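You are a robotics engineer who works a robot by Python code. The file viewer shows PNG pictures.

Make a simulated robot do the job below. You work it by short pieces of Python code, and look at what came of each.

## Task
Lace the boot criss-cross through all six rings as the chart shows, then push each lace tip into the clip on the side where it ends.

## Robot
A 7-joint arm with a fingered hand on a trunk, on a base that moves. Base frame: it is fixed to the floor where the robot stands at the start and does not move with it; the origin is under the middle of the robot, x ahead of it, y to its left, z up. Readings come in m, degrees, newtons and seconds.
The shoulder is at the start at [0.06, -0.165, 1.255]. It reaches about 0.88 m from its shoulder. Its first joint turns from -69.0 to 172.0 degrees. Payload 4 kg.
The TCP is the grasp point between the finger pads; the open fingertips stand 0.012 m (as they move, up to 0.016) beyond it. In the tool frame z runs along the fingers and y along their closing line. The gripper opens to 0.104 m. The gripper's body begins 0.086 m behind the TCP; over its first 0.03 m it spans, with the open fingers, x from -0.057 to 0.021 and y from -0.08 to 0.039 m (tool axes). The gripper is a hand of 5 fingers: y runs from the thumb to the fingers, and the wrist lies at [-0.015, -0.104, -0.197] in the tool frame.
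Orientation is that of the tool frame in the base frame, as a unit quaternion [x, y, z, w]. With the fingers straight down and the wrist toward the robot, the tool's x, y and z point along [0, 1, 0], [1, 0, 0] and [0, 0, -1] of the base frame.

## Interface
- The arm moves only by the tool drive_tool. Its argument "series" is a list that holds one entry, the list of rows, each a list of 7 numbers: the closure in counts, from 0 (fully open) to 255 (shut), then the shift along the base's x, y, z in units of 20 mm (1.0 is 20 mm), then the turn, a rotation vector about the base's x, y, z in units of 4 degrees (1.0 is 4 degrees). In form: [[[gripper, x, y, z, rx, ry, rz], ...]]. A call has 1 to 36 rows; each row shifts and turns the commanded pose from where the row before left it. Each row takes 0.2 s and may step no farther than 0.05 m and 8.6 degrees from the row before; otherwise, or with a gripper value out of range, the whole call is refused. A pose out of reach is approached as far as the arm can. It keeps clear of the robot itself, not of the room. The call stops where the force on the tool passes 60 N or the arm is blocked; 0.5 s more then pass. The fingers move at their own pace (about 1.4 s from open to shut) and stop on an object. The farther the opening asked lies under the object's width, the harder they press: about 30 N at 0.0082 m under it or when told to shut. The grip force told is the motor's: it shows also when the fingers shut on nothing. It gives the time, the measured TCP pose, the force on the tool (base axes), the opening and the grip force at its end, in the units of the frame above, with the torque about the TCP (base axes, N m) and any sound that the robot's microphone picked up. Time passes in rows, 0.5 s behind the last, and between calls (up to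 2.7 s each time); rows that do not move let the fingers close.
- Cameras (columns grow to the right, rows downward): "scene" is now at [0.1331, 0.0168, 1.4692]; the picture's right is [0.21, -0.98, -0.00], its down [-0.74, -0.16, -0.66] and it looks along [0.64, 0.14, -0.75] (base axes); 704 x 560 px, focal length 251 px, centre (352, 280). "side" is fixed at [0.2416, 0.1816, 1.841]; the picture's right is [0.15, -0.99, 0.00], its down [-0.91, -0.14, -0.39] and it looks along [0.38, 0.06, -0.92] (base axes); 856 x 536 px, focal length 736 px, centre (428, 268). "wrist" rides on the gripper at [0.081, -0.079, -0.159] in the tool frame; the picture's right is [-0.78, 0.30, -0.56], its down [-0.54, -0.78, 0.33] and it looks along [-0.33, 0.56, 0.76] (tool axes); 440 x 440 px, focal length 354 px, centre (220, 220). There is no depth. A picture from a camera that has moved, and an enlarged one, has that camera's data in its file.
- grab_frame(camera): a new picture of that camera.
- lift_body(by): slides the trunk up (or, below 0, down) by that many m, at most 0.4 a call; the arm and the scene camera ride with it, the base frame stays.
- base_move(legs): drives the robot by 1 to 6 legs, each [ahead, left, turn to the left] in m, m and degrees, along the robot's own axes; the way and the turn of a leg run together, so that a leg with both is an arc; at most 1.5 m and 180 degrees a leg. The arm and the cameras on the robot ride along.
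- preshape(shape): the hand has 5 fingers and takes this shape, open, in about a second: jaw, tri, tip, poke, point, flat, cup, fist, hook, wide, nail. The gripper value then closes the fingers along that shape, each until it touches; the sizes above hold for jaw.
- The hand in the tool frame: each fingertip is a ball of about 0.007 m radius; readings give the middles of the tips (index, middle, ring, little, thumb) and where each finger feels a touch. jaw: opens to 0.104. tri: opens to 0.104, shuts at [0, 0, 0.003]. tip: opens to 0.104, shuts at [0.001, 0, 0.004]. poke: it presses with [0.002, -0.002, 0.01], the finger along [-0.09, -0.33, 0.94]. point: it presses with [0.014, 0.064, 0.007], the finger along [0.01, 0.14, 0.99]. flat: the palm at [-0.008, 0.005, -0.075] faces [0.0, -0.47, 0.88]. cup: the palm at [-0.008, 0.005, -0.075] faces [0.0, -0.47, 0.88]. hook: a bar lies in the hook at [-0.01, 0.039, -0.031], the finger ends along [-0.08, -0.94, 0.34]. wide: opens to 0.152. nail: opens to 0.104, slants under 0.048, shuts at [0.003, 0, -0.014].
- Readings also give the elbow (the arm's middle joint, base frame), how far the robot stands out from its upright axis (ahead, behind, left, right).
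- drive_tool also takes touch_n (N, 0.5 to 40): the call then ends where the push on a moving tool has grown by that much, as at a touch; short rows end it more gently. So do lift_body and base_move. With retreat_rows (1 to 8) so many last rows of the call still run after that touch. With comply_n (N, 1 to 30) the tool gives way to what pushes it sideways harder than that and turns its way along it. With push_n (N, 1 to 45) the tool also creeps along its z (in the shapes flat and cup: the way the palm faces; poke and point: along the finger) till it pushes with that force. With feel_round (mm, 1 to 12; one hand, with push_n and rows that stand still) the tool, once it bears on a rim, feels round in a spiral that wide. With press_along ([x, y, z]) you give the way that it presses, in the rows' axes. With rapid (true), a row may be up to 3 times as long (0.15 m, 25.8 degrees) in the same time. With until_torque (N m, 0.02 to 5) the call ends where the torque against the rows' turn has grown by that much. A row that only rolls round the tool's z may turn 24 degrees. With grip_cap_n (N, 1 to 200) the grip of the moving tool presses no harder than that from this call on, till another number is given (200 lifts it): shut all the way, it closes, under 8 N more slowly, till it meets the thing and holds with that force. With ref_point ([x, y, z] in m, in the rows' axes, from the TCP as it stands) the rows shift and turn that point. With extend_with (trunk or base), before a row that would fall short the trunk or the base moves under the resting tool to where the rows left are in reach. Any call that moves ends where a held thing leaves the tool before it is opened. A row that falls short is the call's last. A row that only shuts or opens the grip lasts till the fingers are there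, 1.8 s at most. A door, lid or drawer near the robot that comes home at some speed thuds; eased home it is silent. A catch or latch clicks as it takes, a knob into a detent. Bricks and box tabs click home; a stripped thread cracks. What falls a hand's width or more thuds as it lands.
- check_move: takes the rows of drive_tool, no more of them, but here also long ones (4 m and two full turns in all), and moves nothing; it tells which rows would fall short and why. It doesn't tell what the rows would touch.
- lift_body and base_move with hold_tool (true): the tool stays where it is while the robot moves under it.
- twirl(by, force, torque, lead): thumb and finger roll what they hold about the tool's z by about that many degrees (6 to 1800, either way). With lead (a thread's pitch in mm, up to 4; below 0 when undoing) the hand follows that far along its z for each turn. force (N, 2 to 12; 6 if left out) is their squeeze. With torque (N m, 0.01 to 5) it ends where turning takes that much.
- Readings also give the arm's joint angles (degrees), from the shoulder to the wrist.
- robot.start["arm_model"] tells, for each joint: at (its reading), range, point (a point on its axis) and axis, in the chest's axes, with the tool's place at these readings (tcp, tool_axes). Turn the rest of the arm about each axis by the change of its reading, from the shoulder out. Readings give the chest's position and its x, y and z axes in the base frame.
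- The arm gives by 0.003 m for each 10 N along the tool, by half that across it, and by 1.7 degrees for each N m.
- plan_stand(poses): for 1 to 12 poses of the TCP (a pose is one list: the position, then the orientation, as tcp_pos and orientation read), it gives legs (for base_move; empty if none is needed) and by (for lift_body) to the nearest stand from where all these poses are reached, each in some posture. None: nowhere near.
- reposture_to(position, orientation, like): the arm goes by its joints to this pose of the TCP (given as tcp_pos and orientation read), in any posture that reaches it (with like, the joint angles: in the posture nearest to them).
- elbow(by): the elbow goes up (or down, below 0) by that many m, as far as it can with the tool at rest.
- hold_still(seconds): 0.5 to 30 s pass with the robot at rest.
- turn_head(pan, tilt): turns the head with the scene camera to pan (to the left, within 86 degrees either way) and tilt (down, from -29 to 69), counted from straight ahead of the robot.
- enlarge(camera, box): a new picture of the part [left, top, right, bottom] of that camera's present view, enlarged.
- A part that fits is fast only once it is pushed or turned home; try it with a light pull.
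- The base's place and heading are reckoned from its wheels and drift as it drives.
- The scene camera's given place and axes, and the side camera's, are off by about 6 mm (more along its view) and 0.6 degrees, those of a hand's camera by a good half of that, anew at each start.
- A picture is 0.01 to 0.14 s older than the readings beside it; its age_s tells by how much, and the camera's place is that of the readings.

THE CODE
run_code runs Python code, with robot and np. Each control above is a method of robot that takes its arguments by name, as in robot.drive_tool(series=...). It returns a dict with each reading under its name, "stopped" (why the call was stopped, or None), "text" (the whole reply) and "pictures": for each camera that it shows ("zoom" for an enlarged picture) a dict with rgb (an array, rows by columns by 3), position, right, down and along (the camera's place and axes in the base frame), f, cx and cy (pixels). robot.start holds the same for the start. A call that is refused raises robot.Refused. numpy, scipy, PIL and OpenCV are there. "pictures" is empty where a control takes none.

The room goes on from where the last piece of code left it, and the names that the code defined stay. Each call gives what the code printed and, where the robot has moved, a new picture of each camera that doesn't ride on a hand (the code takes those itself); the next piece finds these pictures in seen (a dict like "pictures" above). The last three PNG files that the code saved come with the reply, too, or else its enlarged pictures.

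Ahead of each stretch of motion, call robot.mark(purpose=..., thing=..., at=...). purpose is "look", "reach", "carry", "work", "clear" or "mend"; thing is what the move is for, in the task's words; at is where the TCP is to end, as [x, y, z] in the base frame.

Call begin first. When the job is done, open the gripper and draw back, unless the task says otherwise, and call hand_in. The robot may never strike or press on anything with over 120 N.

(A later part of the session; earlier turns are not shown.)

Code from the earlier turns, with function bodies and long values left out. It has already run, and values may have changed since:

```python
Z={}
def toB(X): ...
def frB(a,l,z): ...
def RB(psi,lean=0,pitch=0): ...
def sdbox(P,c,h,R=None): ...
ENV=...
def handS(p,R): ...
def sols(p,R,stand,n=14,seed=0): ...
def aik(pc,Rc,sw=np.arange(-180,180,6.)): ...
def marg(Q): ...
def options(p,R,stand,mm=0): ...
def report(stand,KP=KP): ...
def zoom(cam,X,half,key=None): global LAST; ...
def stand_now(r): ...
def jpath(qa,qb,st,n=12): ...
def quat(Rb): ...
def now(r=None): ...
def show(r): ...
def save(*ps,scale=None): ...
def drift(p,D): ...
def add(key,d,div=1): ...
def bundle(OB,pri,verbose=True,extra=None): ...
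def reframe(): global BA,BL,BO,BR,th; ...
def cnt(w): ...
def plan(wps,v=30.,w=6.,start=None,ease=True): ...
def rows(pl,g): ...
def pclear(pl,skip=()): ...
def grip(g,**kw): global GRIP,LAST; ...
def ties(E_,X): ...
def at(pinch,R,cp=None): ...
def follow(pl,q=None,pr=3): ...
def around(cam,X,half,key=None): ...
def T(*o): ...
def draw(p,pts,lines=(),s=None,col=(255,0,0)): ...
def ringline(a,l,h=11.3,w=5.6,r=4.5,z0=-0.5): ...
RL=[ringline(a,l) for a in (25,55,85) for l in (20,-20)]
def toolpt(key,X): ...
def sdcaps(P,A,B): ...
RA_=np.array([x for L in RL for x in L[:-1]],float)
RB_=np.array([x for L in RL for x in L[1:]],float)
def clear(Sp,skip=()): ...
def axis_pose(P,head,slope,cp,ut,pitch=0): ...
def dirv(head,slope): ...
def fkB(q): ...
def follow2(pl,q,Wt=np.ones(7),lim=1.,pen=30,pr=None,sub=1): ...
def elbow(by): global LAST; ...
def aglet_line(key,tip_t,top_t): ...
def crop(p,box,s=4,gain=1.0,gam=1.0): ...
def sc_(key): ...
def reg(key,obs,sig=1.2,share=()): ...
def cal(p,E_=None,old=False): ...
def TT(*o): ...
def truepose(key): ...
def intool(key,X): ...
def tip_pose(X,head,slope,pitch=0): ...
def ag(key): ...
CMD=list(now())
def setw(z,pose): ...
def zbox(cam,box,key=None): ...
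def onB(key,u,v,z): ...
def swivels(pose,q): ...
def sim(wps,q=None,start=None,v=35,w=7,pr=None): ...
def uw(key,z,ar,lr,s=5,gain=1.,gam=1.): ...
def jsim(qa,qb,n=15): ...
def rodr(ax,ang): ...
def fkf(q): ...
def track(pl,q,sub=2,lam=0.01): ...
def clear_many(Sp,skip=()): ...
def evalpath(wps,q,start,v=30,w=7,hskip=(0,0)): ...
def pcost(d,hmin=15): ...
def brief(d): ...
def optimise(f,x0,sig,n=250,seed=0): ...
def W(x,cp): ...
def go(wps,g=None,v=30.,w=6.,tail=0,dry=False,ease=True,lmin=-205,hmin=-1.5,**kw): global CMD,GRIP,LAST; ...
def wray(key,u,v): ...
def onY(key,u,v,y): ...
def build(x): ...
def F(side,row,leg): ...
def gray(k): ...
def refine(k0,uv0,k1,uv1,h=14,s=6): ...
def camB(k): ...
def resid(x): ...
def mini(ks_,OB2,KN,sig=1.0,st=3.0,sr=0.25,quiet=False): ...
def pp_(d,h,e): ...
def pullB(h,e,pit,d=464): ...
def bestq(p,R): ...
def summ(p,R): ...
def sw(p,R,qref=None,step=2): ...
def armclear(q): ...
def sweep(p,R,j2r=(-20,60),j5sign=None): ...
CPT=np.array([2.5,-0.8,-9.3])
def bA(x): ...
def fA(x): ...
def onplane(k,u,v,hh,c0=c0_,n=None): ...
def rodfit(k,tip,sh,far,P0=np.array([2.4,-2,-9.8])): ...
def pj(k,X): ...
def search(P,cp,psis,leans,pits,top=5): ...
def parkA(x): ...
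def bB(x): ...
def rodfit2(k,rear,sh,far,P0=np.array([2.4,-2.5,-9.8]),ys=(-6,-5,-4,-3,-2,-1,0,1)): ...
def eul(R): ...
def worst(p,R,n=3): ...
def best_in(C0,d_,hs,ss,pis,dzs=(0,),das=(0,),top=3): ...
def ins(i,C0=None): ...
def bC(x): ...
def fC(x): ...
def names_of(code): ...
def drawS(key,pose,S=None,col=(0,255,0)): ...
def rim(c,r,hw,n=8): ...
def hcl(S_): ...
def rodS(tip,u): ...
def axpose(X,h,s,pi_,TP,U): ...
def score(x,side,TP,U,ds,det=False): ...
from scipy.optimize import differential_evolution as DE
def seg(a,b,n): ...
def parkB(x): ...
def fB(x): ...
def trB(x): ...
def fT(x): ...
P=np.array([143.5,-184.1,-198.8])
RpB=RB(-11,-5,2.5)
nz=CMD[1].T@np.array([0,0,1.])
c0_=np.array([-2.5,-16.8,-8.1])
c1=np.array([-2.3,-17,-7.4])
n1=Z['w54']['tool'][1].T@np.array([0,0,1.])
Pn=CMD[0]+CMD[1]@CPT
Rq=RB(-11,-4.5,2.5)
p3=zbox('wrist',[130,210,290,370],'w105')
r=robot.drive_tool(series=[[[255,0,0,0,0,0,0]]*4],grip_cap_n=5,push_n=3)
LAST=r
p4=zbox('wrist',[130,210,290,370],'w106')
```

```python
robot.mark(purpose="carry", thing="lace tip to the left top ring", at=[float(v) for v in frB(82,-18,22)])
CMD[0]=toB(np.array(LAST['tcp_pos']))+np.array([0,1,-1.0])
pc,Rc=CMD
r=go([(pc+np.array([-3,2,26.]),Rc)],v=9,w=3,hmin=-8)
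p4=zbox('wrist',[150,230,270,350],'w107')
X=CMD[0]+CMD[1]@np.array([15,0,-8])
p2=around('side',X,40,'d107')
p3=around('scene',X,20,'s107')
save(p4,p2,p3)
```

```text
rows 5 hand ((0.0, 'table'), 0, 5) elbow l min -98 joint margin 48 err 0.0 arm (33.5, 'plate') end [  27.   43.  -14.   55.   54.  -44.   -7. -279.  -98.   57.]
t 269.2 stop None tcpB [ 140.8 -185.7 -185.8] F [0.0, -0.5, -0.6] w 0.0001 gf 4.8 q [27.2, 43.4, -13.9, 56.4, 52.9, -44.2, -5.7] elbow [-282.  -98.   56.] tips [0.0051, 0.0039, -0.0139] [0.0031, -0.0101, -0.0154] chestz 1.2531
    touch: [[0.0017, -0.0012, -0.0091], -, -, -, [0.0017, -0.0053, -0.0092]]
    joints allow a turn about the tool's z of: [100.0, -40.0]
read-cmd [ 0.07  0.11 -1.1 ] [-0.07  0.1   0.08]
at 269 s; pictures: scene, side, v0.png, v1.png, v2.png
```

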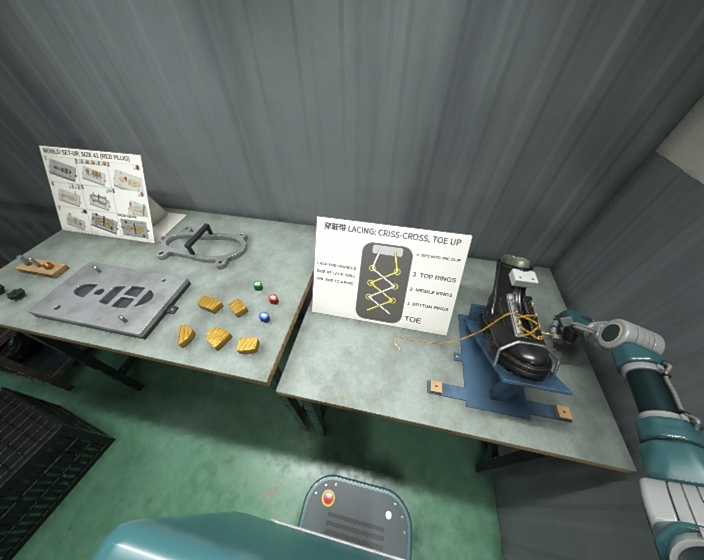

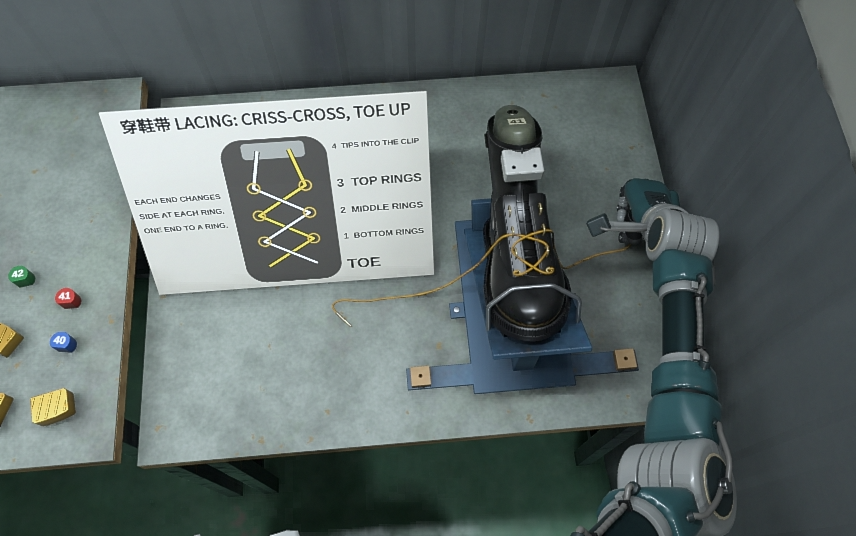

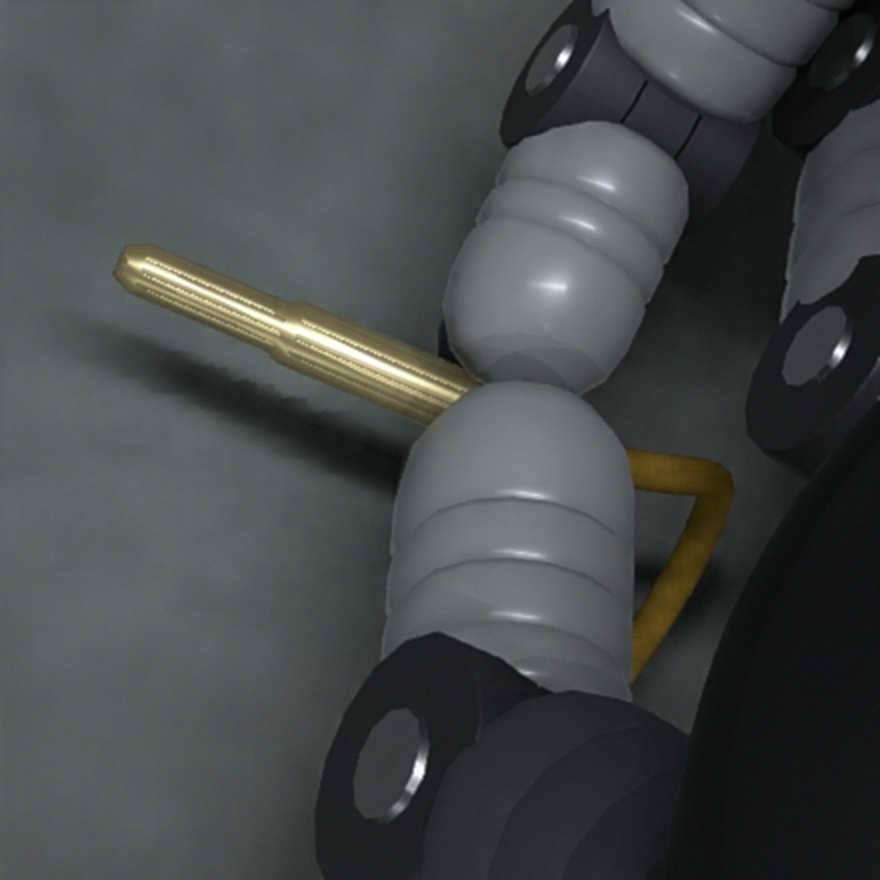

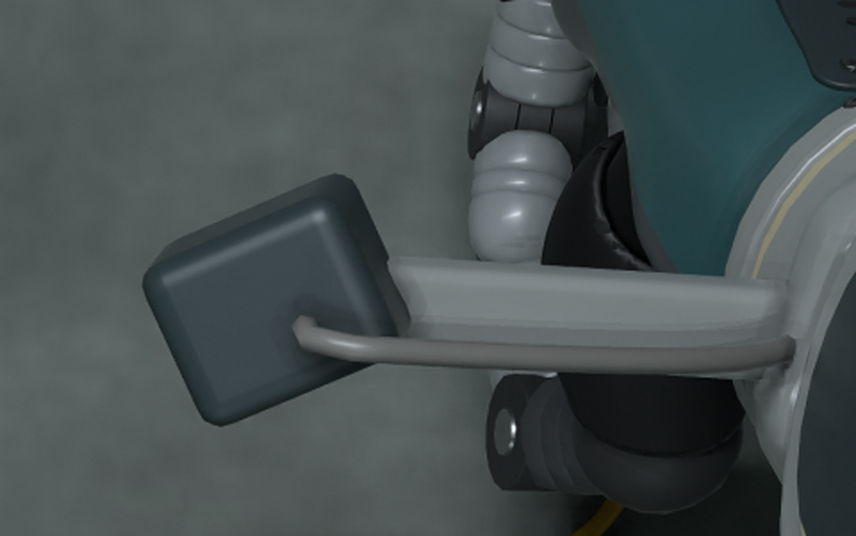

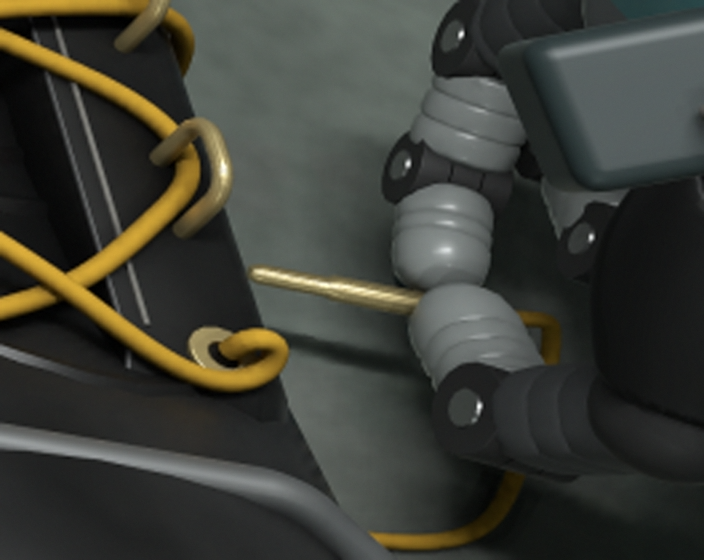

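```python
rodfit('w107',(116,261),(290,330),(448,398),P0=np.array([2.0,-3.0,-9.3]))
pc,Rc=CMD
reg('s107',[(pc+Rc@np.array([12,37.6,-37.2]),(453,38)),(pc+Rc@np.array([11.2,20.4,-18.6]),(401,163)),(pc+Rc@np.array([8.9,-32,-24.1]),(464,405)),(pc+Rc@np.array([-1.3,-.3,-37.1]),(581,238))],sig=5)
X,e=TT(('w107',116,261),('s107',249,273));print(intool('w107',X),e)
X,e=TT(('w107',290,330),('s107',331,287));print(intool('w107',X),e)
```

```text
y -6 tip [33.  -6.  -7.3] u [ 0.99  -0.122  0.074] L 31.2 tip-sh 13.52
y -5 tip [32.3 -5.  -5.2] u [ 0.985 -0.091  0.146] L 30.7 tip-sh 13.38
y -4 tip [31.6 -4.  -3. ] u [ 0.974 -0.059  0.219] L 30.3 tip-sh 13.32
y -3 tip [30.9 -3.  -0.8] u [ 0.956 -0.026  0.292] L 30.1 tip-sh 13.35
y -2 tip [30.2 -2.   1.4] u [0.931 0.007 0.364] L 30.2 tip-sh 13.46
y -1 tip [29.5 -1.   3.5] u [0.901 0.04  0.432] L 30.4 tip-sh 13.67
y 0 tip [28.8  0.   5.7] u [0.865 0.071 0.496] L 30.9 tip-sh 13.96
y 1 tip [28.1  1.   7.9] u [0.826 0.102 0.555] L 31.5 tip-sh 14.35
y 2 tip [27.4  2.  10. ] u [0.783 0.13  0.608] L 32.3 tip-sh 14.82
P [ 2.1224 -2.2028 -9.628 ]
s107 shift [ 10.2  -10.51 -14.23] res [ 12.1  -4.    4.8  -0.1  -0.2   1.9 -15.9   2.1]
[33.0438 -6.8559 -8.3936] [0.0005, 0.0005]
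[20.0058 -5.0849 -9.8086] [0.0003, 0.0003]
at 269 s; pictures: none, as the robot has not moved
```

```python
pk=np.array([2.1,-2.4,-9.6]);TIPt=np.array([32.3,-5,-5.2]);UT=(TIPt-pk)/np.linalg.norm(TIPt-pk)
ds=(-4,0,5,9,13,17,19)
for hb in ((70,80),(80,90),(90,105)):
    so=DE(score,[hb,(10,36),(15,40),(-1,2),(-1,1)],args=(1,TIPt,UT,ds),seed=1,popsize=6,maxiter=22,tol=0.02,polish=False)
    print(np.round(so.x,1),round(so.fun,2),score(so.x,1,TIPt,UT,ds,True))
    h,s,pi_,dz,da=so.x
    for d in (-4,19):
        p,R=tip_pose(np.array([85+da,20,5+dz])+d*dirv(h,s),h,s,pi_);print('   ',d,eul(R),worst(p,R,2))
```

```text
[79.9 15.4 29.6  1.7  0.9] 3.17 (array([ 1. ,  4.6,  4.3,  2.8,  0.2, -2.3, -3.2]), array([3.4, 1.7, 1.7, 1.7, 1.2, 1.3, 1.2]))
    -4 [-10.2   5.8  29.9] [(103, (1.0, 'rings')), (102, (1.3, 'rings'))]
    19 [-10.2   5.8  29.9] [(30, (-3.2, 'rings')), (24, (-3.0, 'rings'))]
[90.  25.7 28.   1.3 -0.1] -1.84 (array([2.4, 2.4, 3.9, 3.4, 2.8, 2.5, 1.8]), array([2.9, 1.9, 1.8, 1.6, 1.4, 1.3, 1.4]))
    -4 [-0.4 16.1 28.5] [(25, (2.4, 'rings')), (23, (2.5, 'rings'))]
    19 [-0.4 16.1 28.5] [(24, (1.8, 'rings')), (112, (1.9, 'flapL'))]
[93.6 27.1 27.5  1.1 -0.6] -2.11 (array([2.2, 2.5, 3.4, 3.2, 2.8, 2.7, 2.1]), array([2.8, 1.9, 1.9, 1.7, 1.4, 1.4, 1.4]))
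    -4 [ 3.1 17.5 28. ] [(23, (2.2, 'rings')), (25, (2.3, 'rings'))]
    19 [ 3.1 17.5 28. ] [(0, (2.1, 'rings')), (112, (2.1, 'flapL'))]
at 269 s; pictures: none, as the robot has not moved
```

```python
h3,s3,pi3=90,26,28;C3=np.array([85,20,6.2])
hovL=tip_pose(C3+[-1,0,4]-9*dirv(h3,s3),h3,s3,pi3);print(eul(hovL[1]),hovL[0]+hovL[1]@pk,worst(*hovL))
q_now=np.array(LAST['joint angles'])
ph=hovL[0]+hovL[1]@pk
def cL(x): return W(x,pk)+[at(ph+[-5,-14,14],RB(-2,14,27),pk),hovL]
def fC(x):
    d=evalpath(cL(x),q_now,CMD,v=25,w=6,hskip=(1,4));return pcost(d,14)+3*max(0,20-d['m'])
x0=np.array([115,-165,-100,-10,-4,5, 80,-125,10,-8,3,15, 70,-70,50,-4,10,24.])
d=evalpath(cL(x0),q_now,CMD,v=25,w=6,hskip=(1,4));print(brief(d));print(np.round(d['o'][::2]))
pl=plan(cL(x0),25,6,start=tuple(CMD));print([clear(handS(p,R)) for p,R in zip(pl[0],pl[1])])
```

```text
[-0.4 16.4 28.5] [ 84.     -15.6187  27.5724] [(23, (6.6, 'rings')), (24, (6.9, 'rings')), (22, (7.1, 'rings'))]
{'hand': 32.0, 'arm': 53.0, 'el': -159.0, 'm': 22.0, 'err': 0.0, 'step': 7.0, 'L': 415.0, 'q': [5.0, 52.0, -8.0, 120.0, 13.0, -54.0, 27.0], 'elb': [-374.0, -134.0, 63.0], 'n': 16}
[[  26.   44.  -13.   59.   53.  -45.   -4. -286. -103.   58.   57.    0.]
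 [  21.   49.  -11.   71.   52.  -49.    3. -312. -121.   66.   66.    0.]
 [  15.   53.   -8.   83.   49.  -51.   10. -337. -138.   77.   61.    0.]
 [   9.   57.   -3.   95.   45.  -53.   17. -361. -152.   90.   49.    0.]
 [   5.   59.    1.  105.   40.  -56.   23. -376. -159.   99.   39.    0.]
 [   2.   58.    3.  115.   30.  -59.   29. -384. -156.   92.   29.    0.]
 [   5.   52.   -3.  122.   16.  -62.   32. -373. -135.   64.   22.    0.]
 [   5.   51.   -8.  121.   12.  -57.   29. -371. -131.   59.   23.    0.]]
[(27.8, 'wall'), (32.1, 'boot'), (38.4, 'wall'), (44.9, 'wall'), (51.1, 'rings'), (59.6, 'rings'), (64.5, 'hangR'), (69.9, 'hangR'), (68.7, 'toe'), (63.5, 'toe'), (51.6, 'shaft'), (40.1, 'shaft'), (23.8, 'clip'), (13.9, 'clip'), (9.8, 'clip'), (6.6, 'rings')]
at 269 s; pictures: none, as the robot has not moved
```

```python
r=go(cL(x0),v=22,w=6,tail=1,hmin=5)
q_now=np.array(LAST['joint angles']); print(armclear(q_now))
p4=zbox('wrist',[110,190,310,390],'w108')
p2=around('scene',np.array([75,0,12.]),26,'s108')
p3=around('side',np.array([75,0,12.]),60,'d108')
save(p4,p2,p3)
```

```text
rows 19 hand ((6.6, 'rings'), 17, 18) elbow l min -159 joint margin 22 err 0.3 arm (49.8, 'plate') end [   5.   52.   -8.  120.   13.  -54.   27. -374. -134.   62.]
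t 273.2 stop None tcpB [ 90.4 -20.7  20.8] F [0.6, 0.0, 0.2] w 0.0001 gf 5.0 q [5.4, 51.7, -8.1, 120.7, 13.1, -54.8, 26.4] elbow [-376. -131.   64.] tips [0.0051, 0.0039, -0.0139] [0.0027, -0.0101, -0.0151] chestz 1.2529
    touch: [[0.0033, -0.0017, -0.0087], -, -, -, [0.0018, -0.0043, -0.0081]]
    joints allow a turn about the tool's z of: [260.0, -230.0]
read-cmd [-0.29 -0.95 -0.42] [-0.12  0.32  0.13]
(82.0, 'wall')
at 273 s; pictures: scene, side, v0.png, v1.png, v2.png
```

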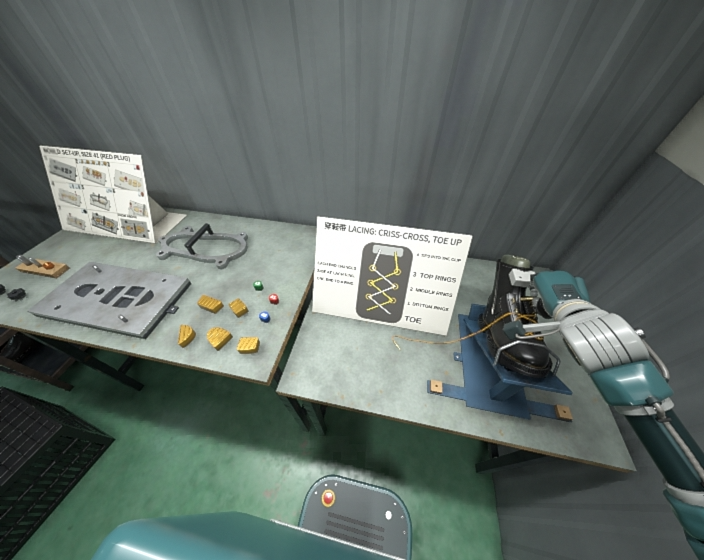

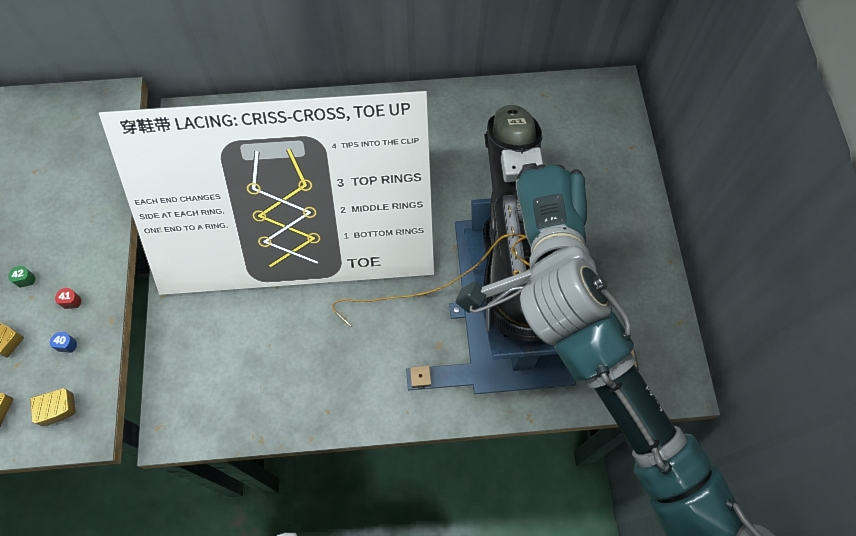

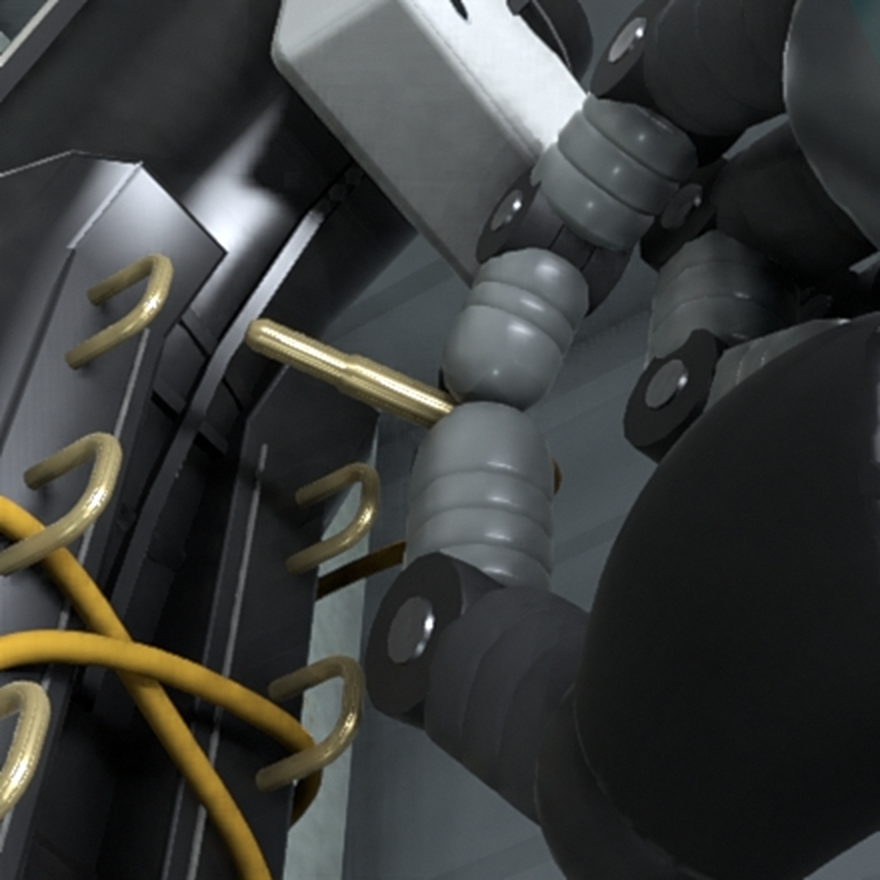

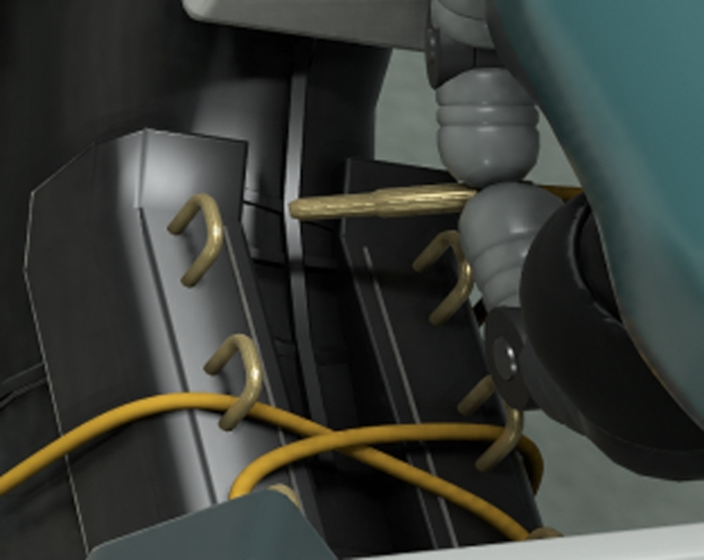

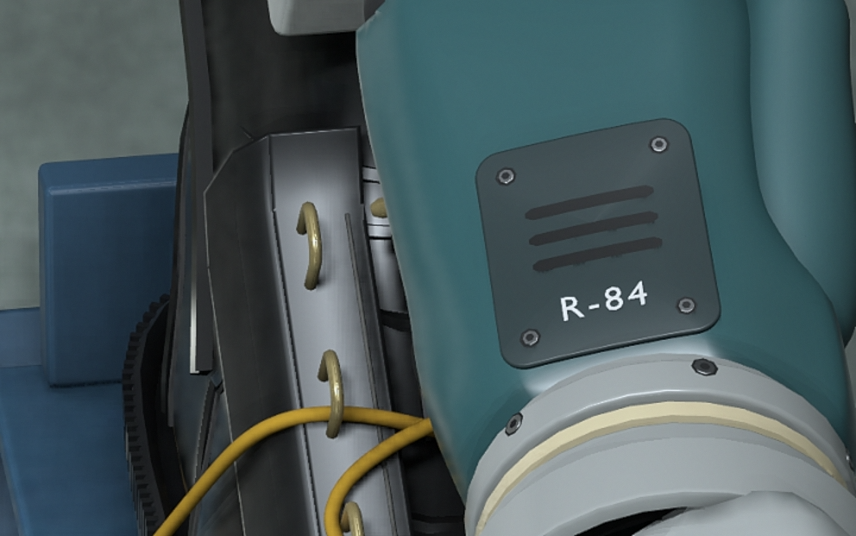

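```python
reg('w108',[(F('L',3,'f'),(74,359)),(F('L',3,'b'),(95,296)),(F('L',2,'b'),(33,479)),(F('R',3,'f'),(292,565)),(F('R',3,'b'),(302,499)),(F('R',2,'f'),(264,781)),(F('R',2,'b'),(277,692))],sig=2)
reg('s108',[(F('L',3,'f'),(188,282)),(F('L',3,'b'),(174,228)),(F('L',2,'f'),(227,425)),(F('L',2,'b'),(210,368)),(F('R',3,'f'),(435,319)),(F('R',3,'b'),(419,265)),(F('R',2,'f'),(482,465)),(F('R',2,'b'),(464,407))],sig=4)
reg('d108',[(F('L',3,'f'),(310,285)),(F('L',3,'b'),(302,229)),(F('L',2,'f'),(332,433)),(F('L',2,'b'),(324,375))],sig=4)
Xt,e=TT(('w108',248,331),('s108',290,210),('d108',371,208));print(Xt,e,intool('w108',Xt))
Xs,e=TT(('w108',350,372),('s108',378,202));print(Xs,e,intool('w108',Xs))
u=(Xt-Xs)/np.linalg.norm(Xt-Xs);print('head',np.degrees(np.arctan2(u[1],u[0])),'slope',np.degrees(np.arcsin(-u[2])),np.linalg.norm(Xt-Xs))
Xf,e=TT(('w108',440,412),('s108',462,196));print(Xf,e,intool('w108',Xf))
save(draw(Z['w108'],[Xt],RL),draw(Z['s108'],[Xt],RL),draw(Z['d108'],[Xt],RL))
```

```text
w108 shift [ 0.65 -2.94  0.45] res [-1.1  0.2 -1.8  1.2  0.2  1.   1.  -0.2 -0.8 -0.4  2.4 -1.6  0.2  0. ]
s108 shift [ 0.62  0.36 -1.43] res [-0.5 -1.4 -0.1  1.5 -1.4 -1.3  1.1  1.1  0.4 -1.  -0.4  1.1  0.4 -1.2  0.5  1.2]
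d108 shift [ 0.31 -0.07 -1.3 ] res [ 0.1 -1.   0.1  0.7 -0.  -1.  -0.2  1.3]
[85.8  9.1 14.5] [0.0006, 0.0001, 0.0007] [32.4623 -4.0173 -4.6061]
[84.3 -1.9 21.1] [0.0004, 0.0004] [20.0368 -3.7329 -8.1184]
head 82.23483398157467 slope 30.731402925075194 12.915494570476193
[ 82.9 -11.9  27. ] [0.0005, 0.0005] [  8.7689  -3.5521 -11.2445]
at 273 s; pictures: v0.png, v1.png, v2.png
```

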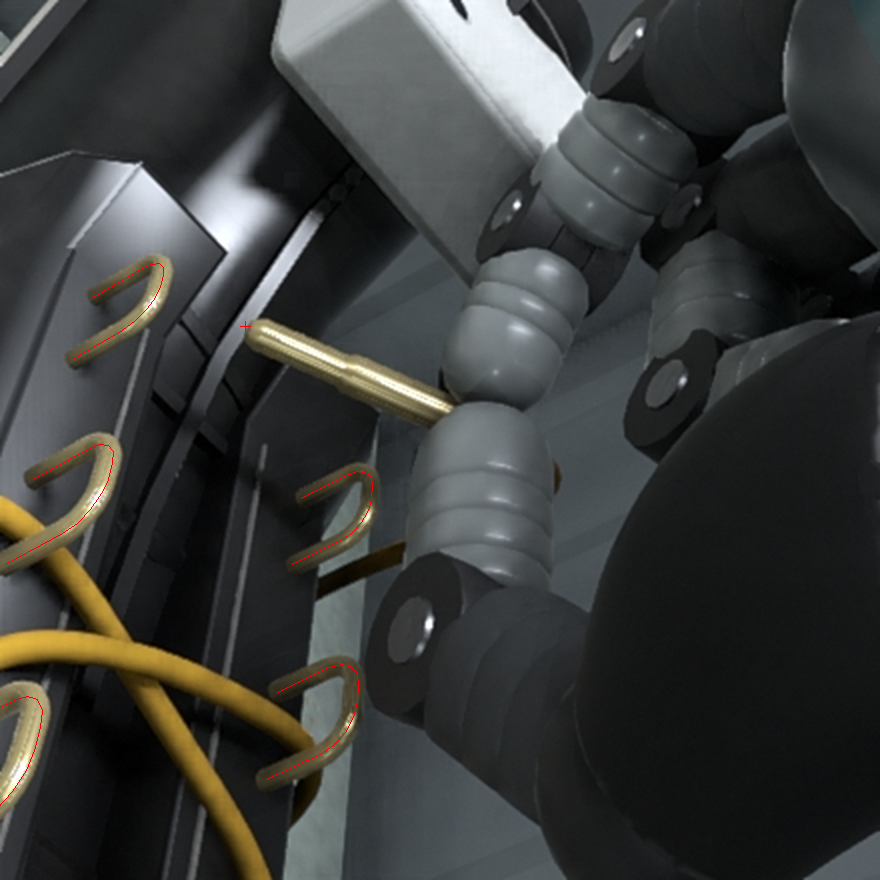

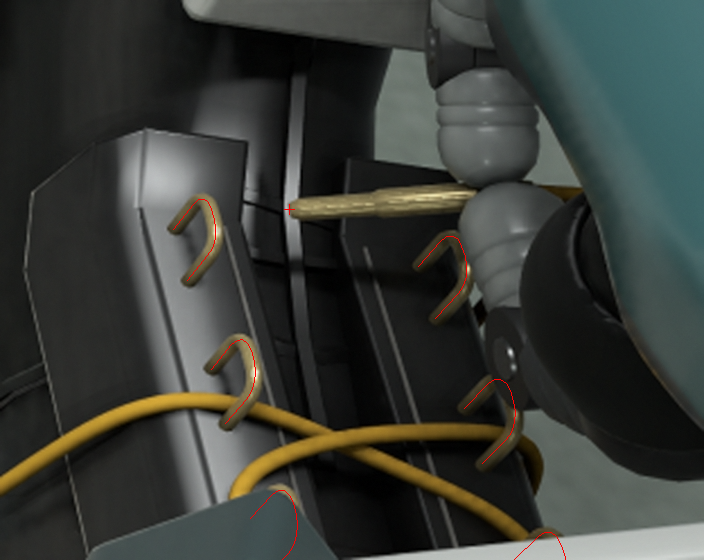

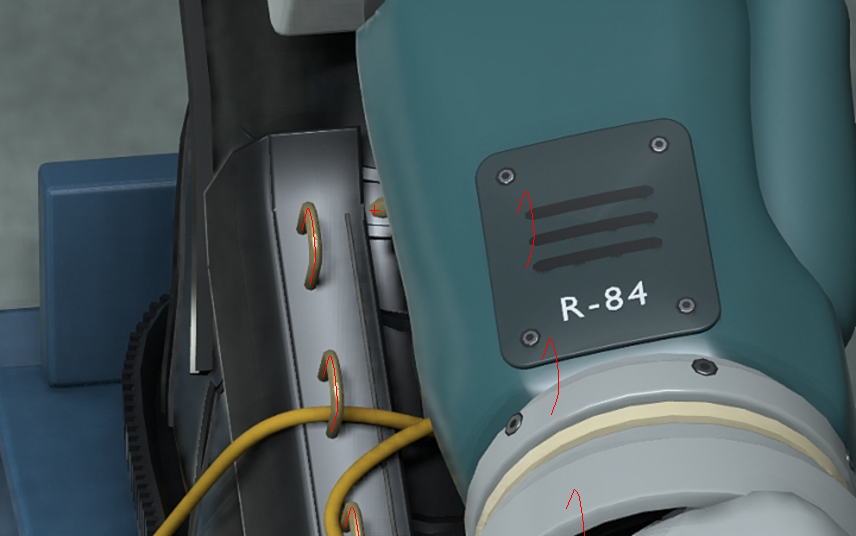

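```python
CMD[0]=CMD[0]+Z['w108']['dl']
pk=np.array([2.7,-3.2,-11.2]);TIPt=np.array([32.3,-4.1,-4.6]);UT=(TIPt-pk)/np.linalg.norm(TIPt-pk)
u=CMD[1]@UT;print('head',np.degrees(np.arctan2(u[1],u[0])),'slope',np.degrees(np.arcsin(-u[2])),CMD[0]+CMD[1]@TIPt)
ds=(-4,0,5,9,13,17,19)
for x in ([86,27.5,28,1.2,0],[88,26,27,1.2,0],[90,26,27,1.2,0],[90,26,25,1.2,0],[92,26,26,1.0,-.3],[90,23,27,0.8,0]):
    print(x,score(x,1,TIPt,UT,ds,True),eul(tip_pose(C3,*x[:3])[1]))
so=DE(score,[(82,100),(15,32),(18,36),(-1,2),(-1,1)],args=(1,TIPt,UT,ds),seed=1,popsize=6,maxiter=22,tol=0.02,polish=False)
print(np.round(so.x,1),round(so.fun,2),score(so.x,1,TIPt,UT,ds,True))
```

```text
head 84.55475375062495 slope 28.193905330004352 [85.7291  8.9322 14.5028]
[86, 27.5, 28, 1.2, 0] (array([ 3.1,  2.9,  2.8,  1.7,  1. ,  0.3, -0.2]), array([2.7, 1.8, 1.8, 1.6, 1.3, 1.3, 1.3])) [ 0.6 15.5 26.5]
[88, 26, 27, 1.2, 0] (array([ 1.9,  1.9,  1.6,  0.7,  0.2, -0.4, -0.9]), array([2.9, 1.9, 1.8, 1.7, 1.4, 1.3, 1.4])) [ 2.3 14.  25.7]
[90, 26, 27, 1.2, 0] (array([ 1.3,  1.6,  1.3,  0.5,  0. , -0.4, -0.8]), array([2.9, 1.9, 1.8, 1.7, 1.4, 1.3, 1.4])) [ 4.3 14.  25.7]
[90, 26, 25, 1.2, 0] (array([ 1. ,  0.5, -0.2, -1. , -1.3, -2. , -2.4]), array([2.9, 1.9, 1.8, 1.7, 1.4, 1.3, 1.4])) [ 3.9 13.9 23.9]
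[92, 26, 26, 1.0, -0.3] (array([ 1.2,  0.8,  0.3, -0.3, -0.5, -1. , -1.3]), array([3. , 2.1, 2. , 1.8, 1.6, 1.5, 1.6])) [ 6.1 13.9 24.8]
[90, 23, 27, 0.8, 0] (array([-1. , -0.7,  0.8,  0.2, -0. , -0.6, -0.9]), array([3.3, 2.4, 2.3, 2. , 1.9, 1.8, 1.7])) [ 4.3 11.  25.9]
[90.9 29.7 29.3  1.1 -0.8] -1.93 (array([2.3, 2.3, 2.3, 2.9, 2.4, 2.1, 1.9]), array([2.6, 1.8, 1.8, 1.4, 1.3, 1.3, 1.3]))
at 273 s; pictures: none, as the robot has not moved
```

```python
def det(S_):
    o={k:round((sdbox(S_[:,:3],*ENV[k])-S_[:,3]).min(),1) for k in ('clip','rampL','rampR','flapL','flapR')}
    o['rings']=round((sdcaps(S_[:,:3],RA_,RB_).min(1)-S_[:,3]-1.1).min(),1);return {k:float(v) for k,v in o.items() if v<6}
for x in ([88,28,29.5,1.1,-.4],[90,29,29.5,1.1,-.6],[90,27,30,1.1,-.5]):
    h,s,pi_,dz,da=x;print(x,eul(tip_pose(C3,*x[:3])[1]))
    for d in (-4,2,9,14,19):
        X=np.array([85+da,20,5+dz])+d*dirv(h,s);p,R=tip_pose(X,h,s,pi_);print('   ',d,det(handS(p,R)),det(rodS(X,dirv(h,s))),'thIP',np.round(p+R@[.6,-32,-24.1],1))
```

```text
[88, 28, 29.5, 1.1, -0.4] [ 2.9 16.2 27.8]
    -4 {'clip': 5.1, 'rings': 1.9} {'rings': 2.8} thIP [ 52.2 -14.5  20.8]
    2 {'clip': 4.0, 'rings': 1.8} {'flapL': 4.6, 'rings': 1.8} thIP [52.4 -9.2 18. ]
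    9 {'clip': 2.9} {'flapL': 1.6, 'rings': 1.6} thIP [52.6 -3.  14.7]
    14 {'clip': 2.1, 'flapL': 4.2} {'flapL': 1.7, 'rings': 1.4} thIP [52.8  1.4 12.4]
    19 {'clip': 1.4, 'flapL': 1.5, 'rings': 2.3} {'flapL': 1.5, 'rings': 1.4} thIP [52.9  5.8 10. ]
[90, 29, 29.5, 1.1, -0.6] [ 4.9 17.1 27.7]
    -4 {'clip': 4.8, 'rings': 1.9} {'rings': 2.7} thIP [ 53.2 -15.3  21.5]
    2 {'clip': 3.8, 'rings': 1.8} {'flapL': 4.6, 'rings': 1.8} thIP [ 53.2 -10.1  18.6]
    9 {'clip': 2.9, 'rings': 5.1} {'flapL': 1.5, 'rings': 1.5} thIP [53.2 -4.  15.2]
    14 {'clip': 2.3, 'flapL': 5.0} {'flapL': 1.5, 'rings': 1.3} thIP [53.2  0.4 12.7]
    19 {'clip': 1.8, 'flapL': 1.7, 'rings': 2.1} {'flapL': 1.4, 'rings': 1.3} thIP [53.2  4.8 10.3]
[90, 27, 30, 1.1, -0.5] [ 5.  15.2 28.4]
    -4 {'clip': 4.8, 'rings': 0.3} {'rings': 2.8} thIP [ 53.4 -16.   20. ]
    2 {'clip': 3.9, 'rings': 0.1} {'flapL': 4.6, 'rings': 1.9} thIP [ 53.4 -10.6  17.3]
    9 {'clip': 3.1, 'rings': 4.8} {'flapL': 1.8, 'rings': 1.7} thIP [53.4 -4.4 14.1]
    14 {'clip': 2.5, 'flapL': 4.4} {'flapL': 1.8, 'rings': 1.4} thIP [53.4  0.1 11.8]
    19 {'clip': 2.0, 'flapL': 1.1, 'rings': 2.2} {'flapL': 1.6, 'rings': 1.4} thIP [53.4  4.5  9.5]
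at 273 s; pictures: none, as the robot has not moved
```

```python
h3,s3,pi3=89.5,28.5,29.3;C3=np.array([84.5,20,6.1])
def i3(d,off=(0,0,0)): return tip_pose(C3+np.array(off)+d*dirv(h3,s3),h3,s3,pi3)
robot.mark(purpose="work", thing="lace tip through the left top ring", at=[float(v) for v in frB(*i3(19)[0])])
r=go([i3(-2,(0,0,.4))],v=2.5,w=1.5,touch_n=2.5,tail=1)
p4=zbox('wrist',[110,190,310,390],'w109')
p2=around('scene',np.array([78,8,10.]),20,'s109')
p3=around('side',np.array([78,12,10.]),40,'d109')
save(p4,p2,p3)
```

```text
rows 8 hand ((2.2, 'rings'), 6, 7) elbow l min -141 joint margin 24 err 0.0 arm (87.3, 'toe') end [   5.   54.   -9.  119.   17.  -50.   24. -375. -141.   71.]
t 275.2 stop None tcpB [ 91.3 -10.   13.5] F [-0.4, 0.0, 0.7] w 0.0001 gf 5.1 q [5.3, 53.3, -9.5, 119.7, 16.7, -50.7, 24.0] elbow [-376. -137.   68.] tips [0.0051, 0.0039, -0.0139] [0.0027, -0.0101, -0.0151] chestz 1.2529
    touch: [[0.0027, -0.0008, -0.0089], -, -, -, [0.0019, -0.0042, -0.009]]
    joints allow a turn about the tool's z of: [270.0, -220.0]
read-cmd [-1.31  2.81 -1.16] [ 0.02 -0.04 -0.02]
at 275 s; pictures: scene, side, v0.png, v1.png, v2.png
```

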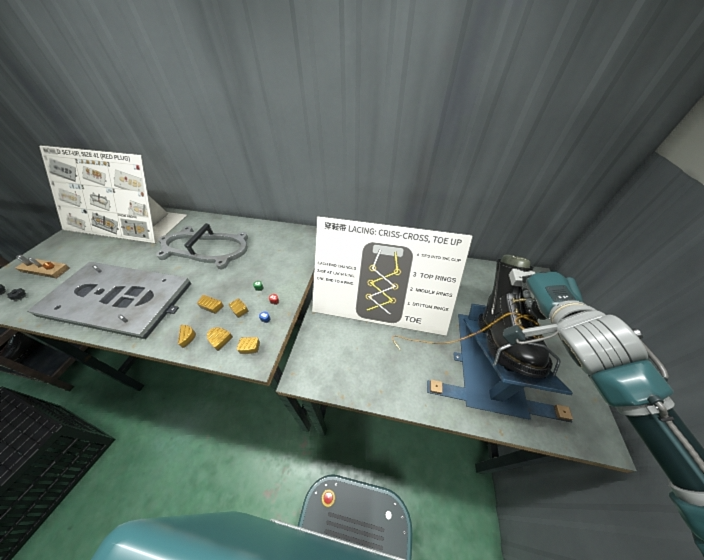

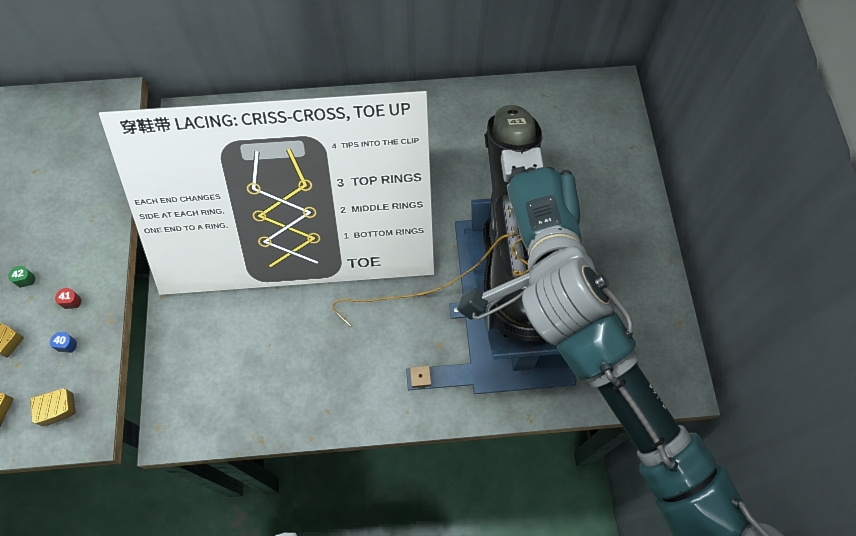

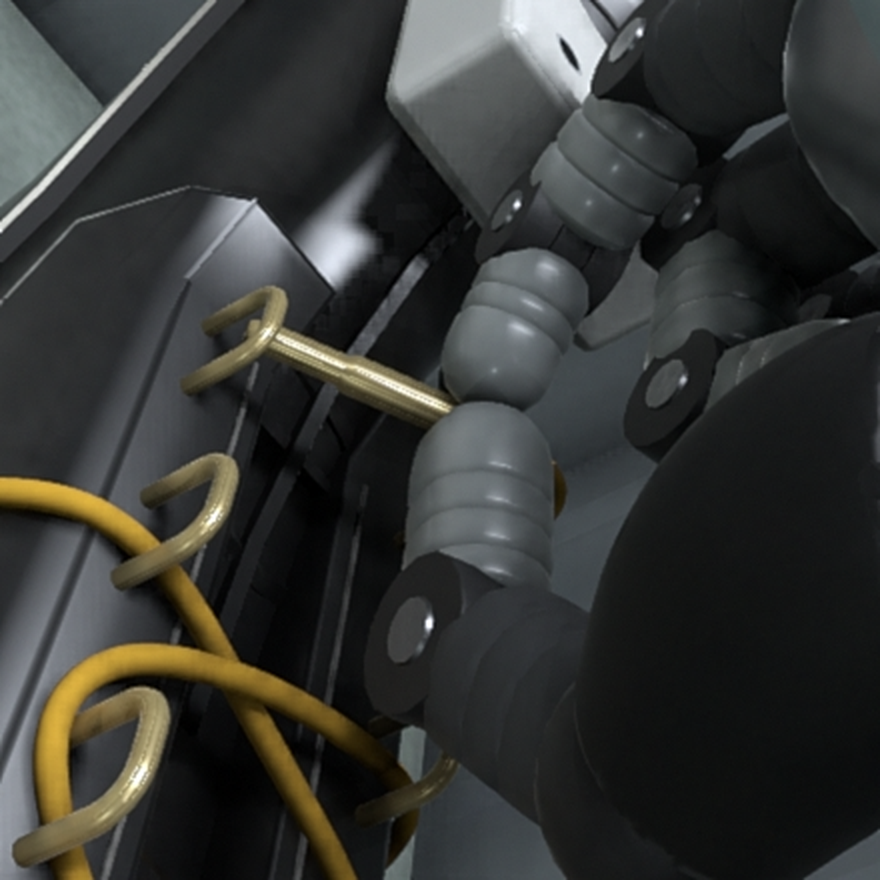

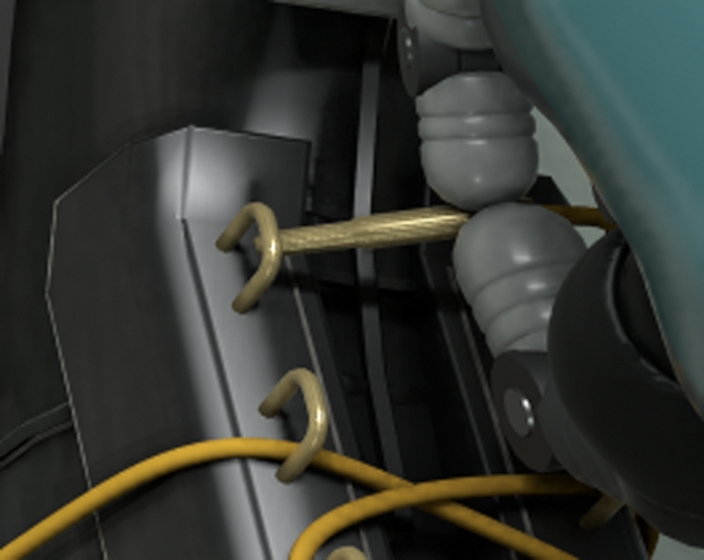

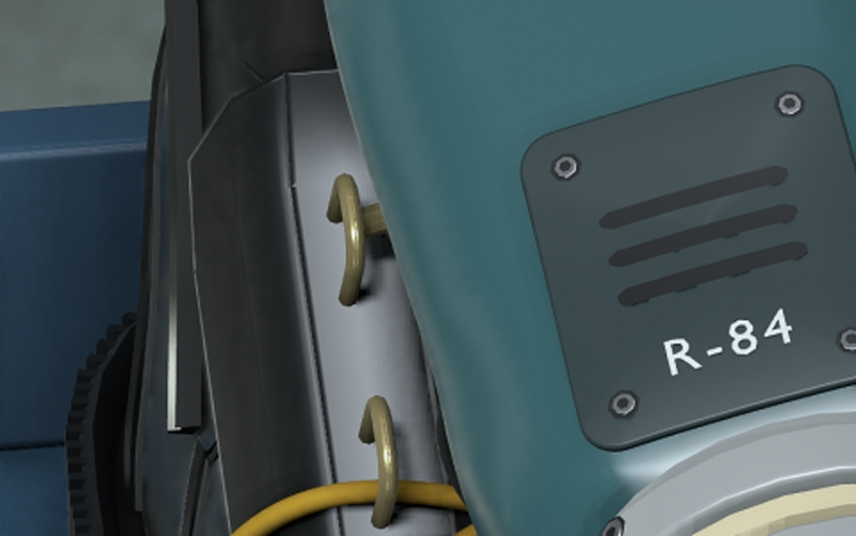

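```python
reg('w109',[(F('L',3,'f'),(188,386)),(F('L',3,'b'),(208,326)),(F('L',2,'f'),(119,579)),(F('L',2,'b'),(148,497)),(F('L',1,'f'),(22,852)),(F('R',2,'f'),(363,814))],sig=2)
reg('s109',[(F('L',3,'f'),(240,306)),(F('L',3,'b'),(224,243)),(F('L',2,'f'),(284,476)),(F('L',2,'b'),(266,410)),(F('R',2,'f'),(586,521))],sig=4)
reg('d109',[(F('L',3,'f'),(346,299)),(F('L',3,'b'),(334,215)),(F('L',2,'f'),(379,521)),(F('L',2,'b'),(367,435))],sig=4)
Xt,e=TT(('w109',248,331),('s109',255,245));print(Xt,e,intool('w109',Xt))
p,R=truepose('w109');print(p+R@TIPt, CMD[0]+CMD[1]@TIPt)
Xt,e=TT(('w109',248,331),('s109',255,245),('d109',355,222));print(Xt,e,intool('w109',Xt))
u=R@UT
save(draw(Z['w109'],[Xt],RL+[[Xt-30*u,Xt+20*u]]),draw(Z['s109'],[Xt],RL+[[Xt-30*u,Xt+20*u]]),draw(Z['d109'],[Xt],RL+[[Xt-30*u,Xt+20*u]]))
```

```text
w109 shift [ 1.22  1.36 -0.96] res [-1.8 -1.7 -1.7  0.1  0.7 -1.5 -0.9  1.   3.   0.3 -0.8  1.6]
s109 shift [-0.19  1.25 -0.37] res [-0.9 -0.6 -1.   2.2  0.1 -1.8  0.9 -0.2  0.9  0.5]
d109 shift [ 0.93 -0.45 -2.51] res [ 0.2 -1.3  0.2  1.1 -0.  -1.1 -0.3  1.3]
[85.6 19.4  6.3] [0.0002, 0.0002] [32.1717 -4.3169 -4.4367]
[85.7014 19.6014  6.4982] [84.4847 18.2424  7.4543]
[86.5 18.8  5.6] [0.0002, 0.0003, 0.0002] [31.7333 -3.9614 -3.2785]
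at 275 s; pictures: v0.png, v1.png, v2.png
```

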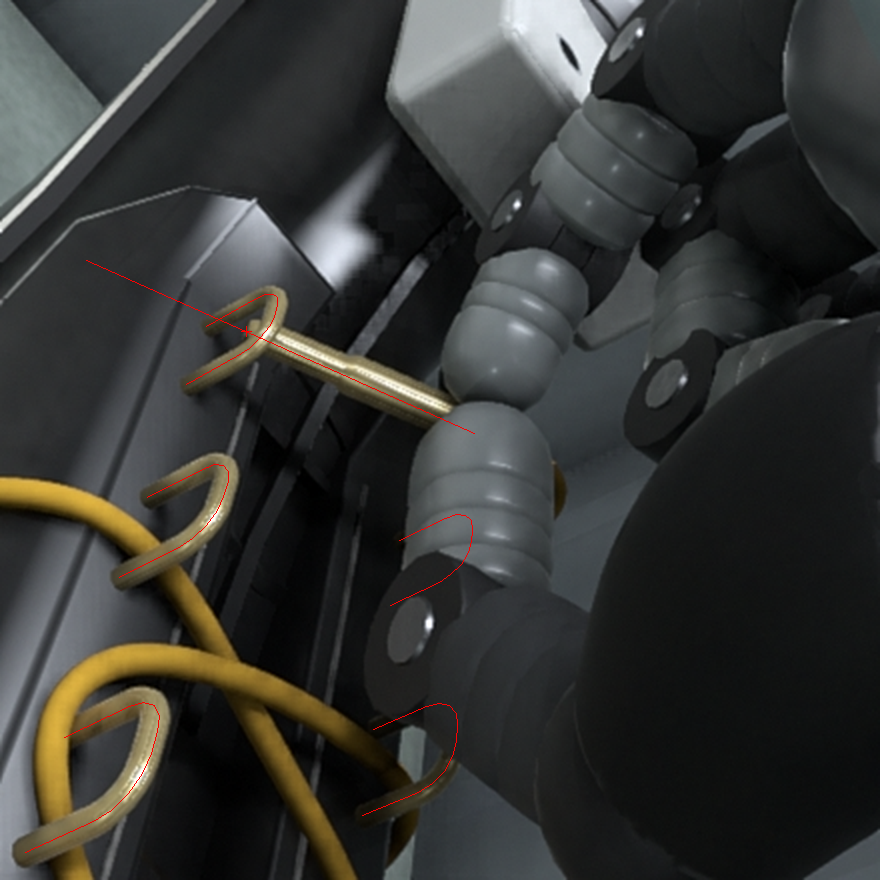

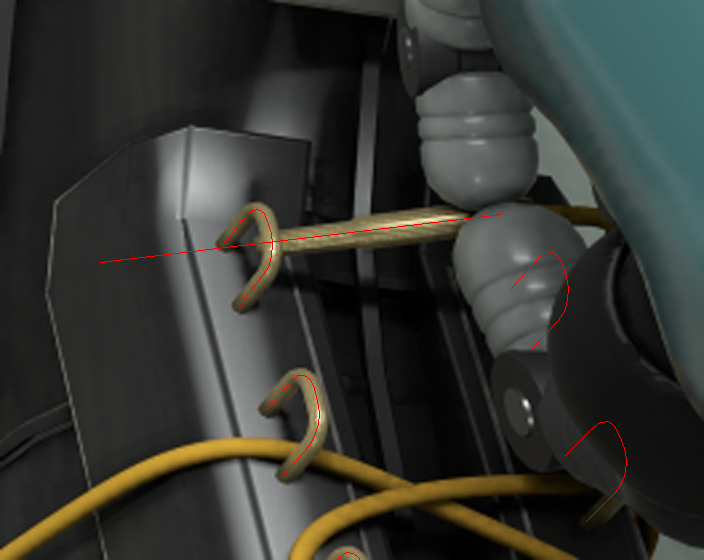

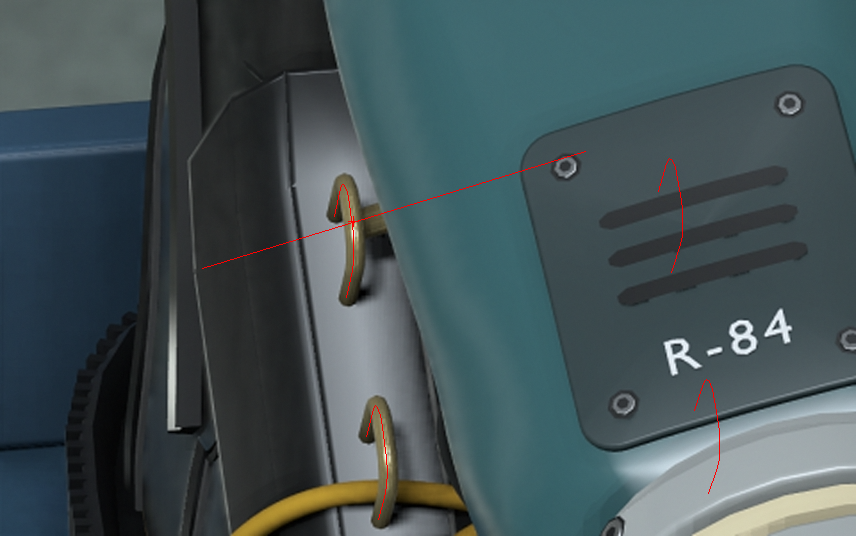

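```python
CMD[0]=CMD[0]+np.array([1.35,1.2,-1.2])
r=go([i3(3),i3(10)],v=2.2,w=1.5,touch_n=2.5,tail=1,hmin=-0.5)
p4=zbox('wrist',[110,190,310,390],'w110')
p2=around('scene',np.array([78,12,10.]),20,'s110')
p3=around('side',np.array([78,18,10.]),40,'d110')
save(p4,p2,p3)
```

```text
rows 8 hand ((1.6, 'rings'), 1, 7) elbow l min -139 joint margin 25 err 0.0 arm (81.2, 'toe') end [   5.   52.  -10.  119.   15.  -51.   24. -372. -133.   62.]
t 277.0 stop None tcpB [91.9 -1.7  9.1] F [-0.7, 0.0, 0.5] w 0.0001 gf 5.4 q [5.7, 51.7, -10.5, 119.9, 14.9, -51.3, 24.1] elbow [-373. -132.   62.] tips [0.0051, 0.0039, -0.0139] [0.0027, -0.0101, -0.0151] chestz 1.2529
    touch: [[0.0031, -0.0011, -0.0092], -, -, -, [0.0031, -0.0029, -0.0097]]
    joints allow a turn about the tool's z of: [300.0, -220.0]
read-cmd [-0.85  0.58  0.56] [ 0.02 -0.04 -0.02]
at 277 s; pictures: scene, side, v0.png, v1.png, v2.png
```

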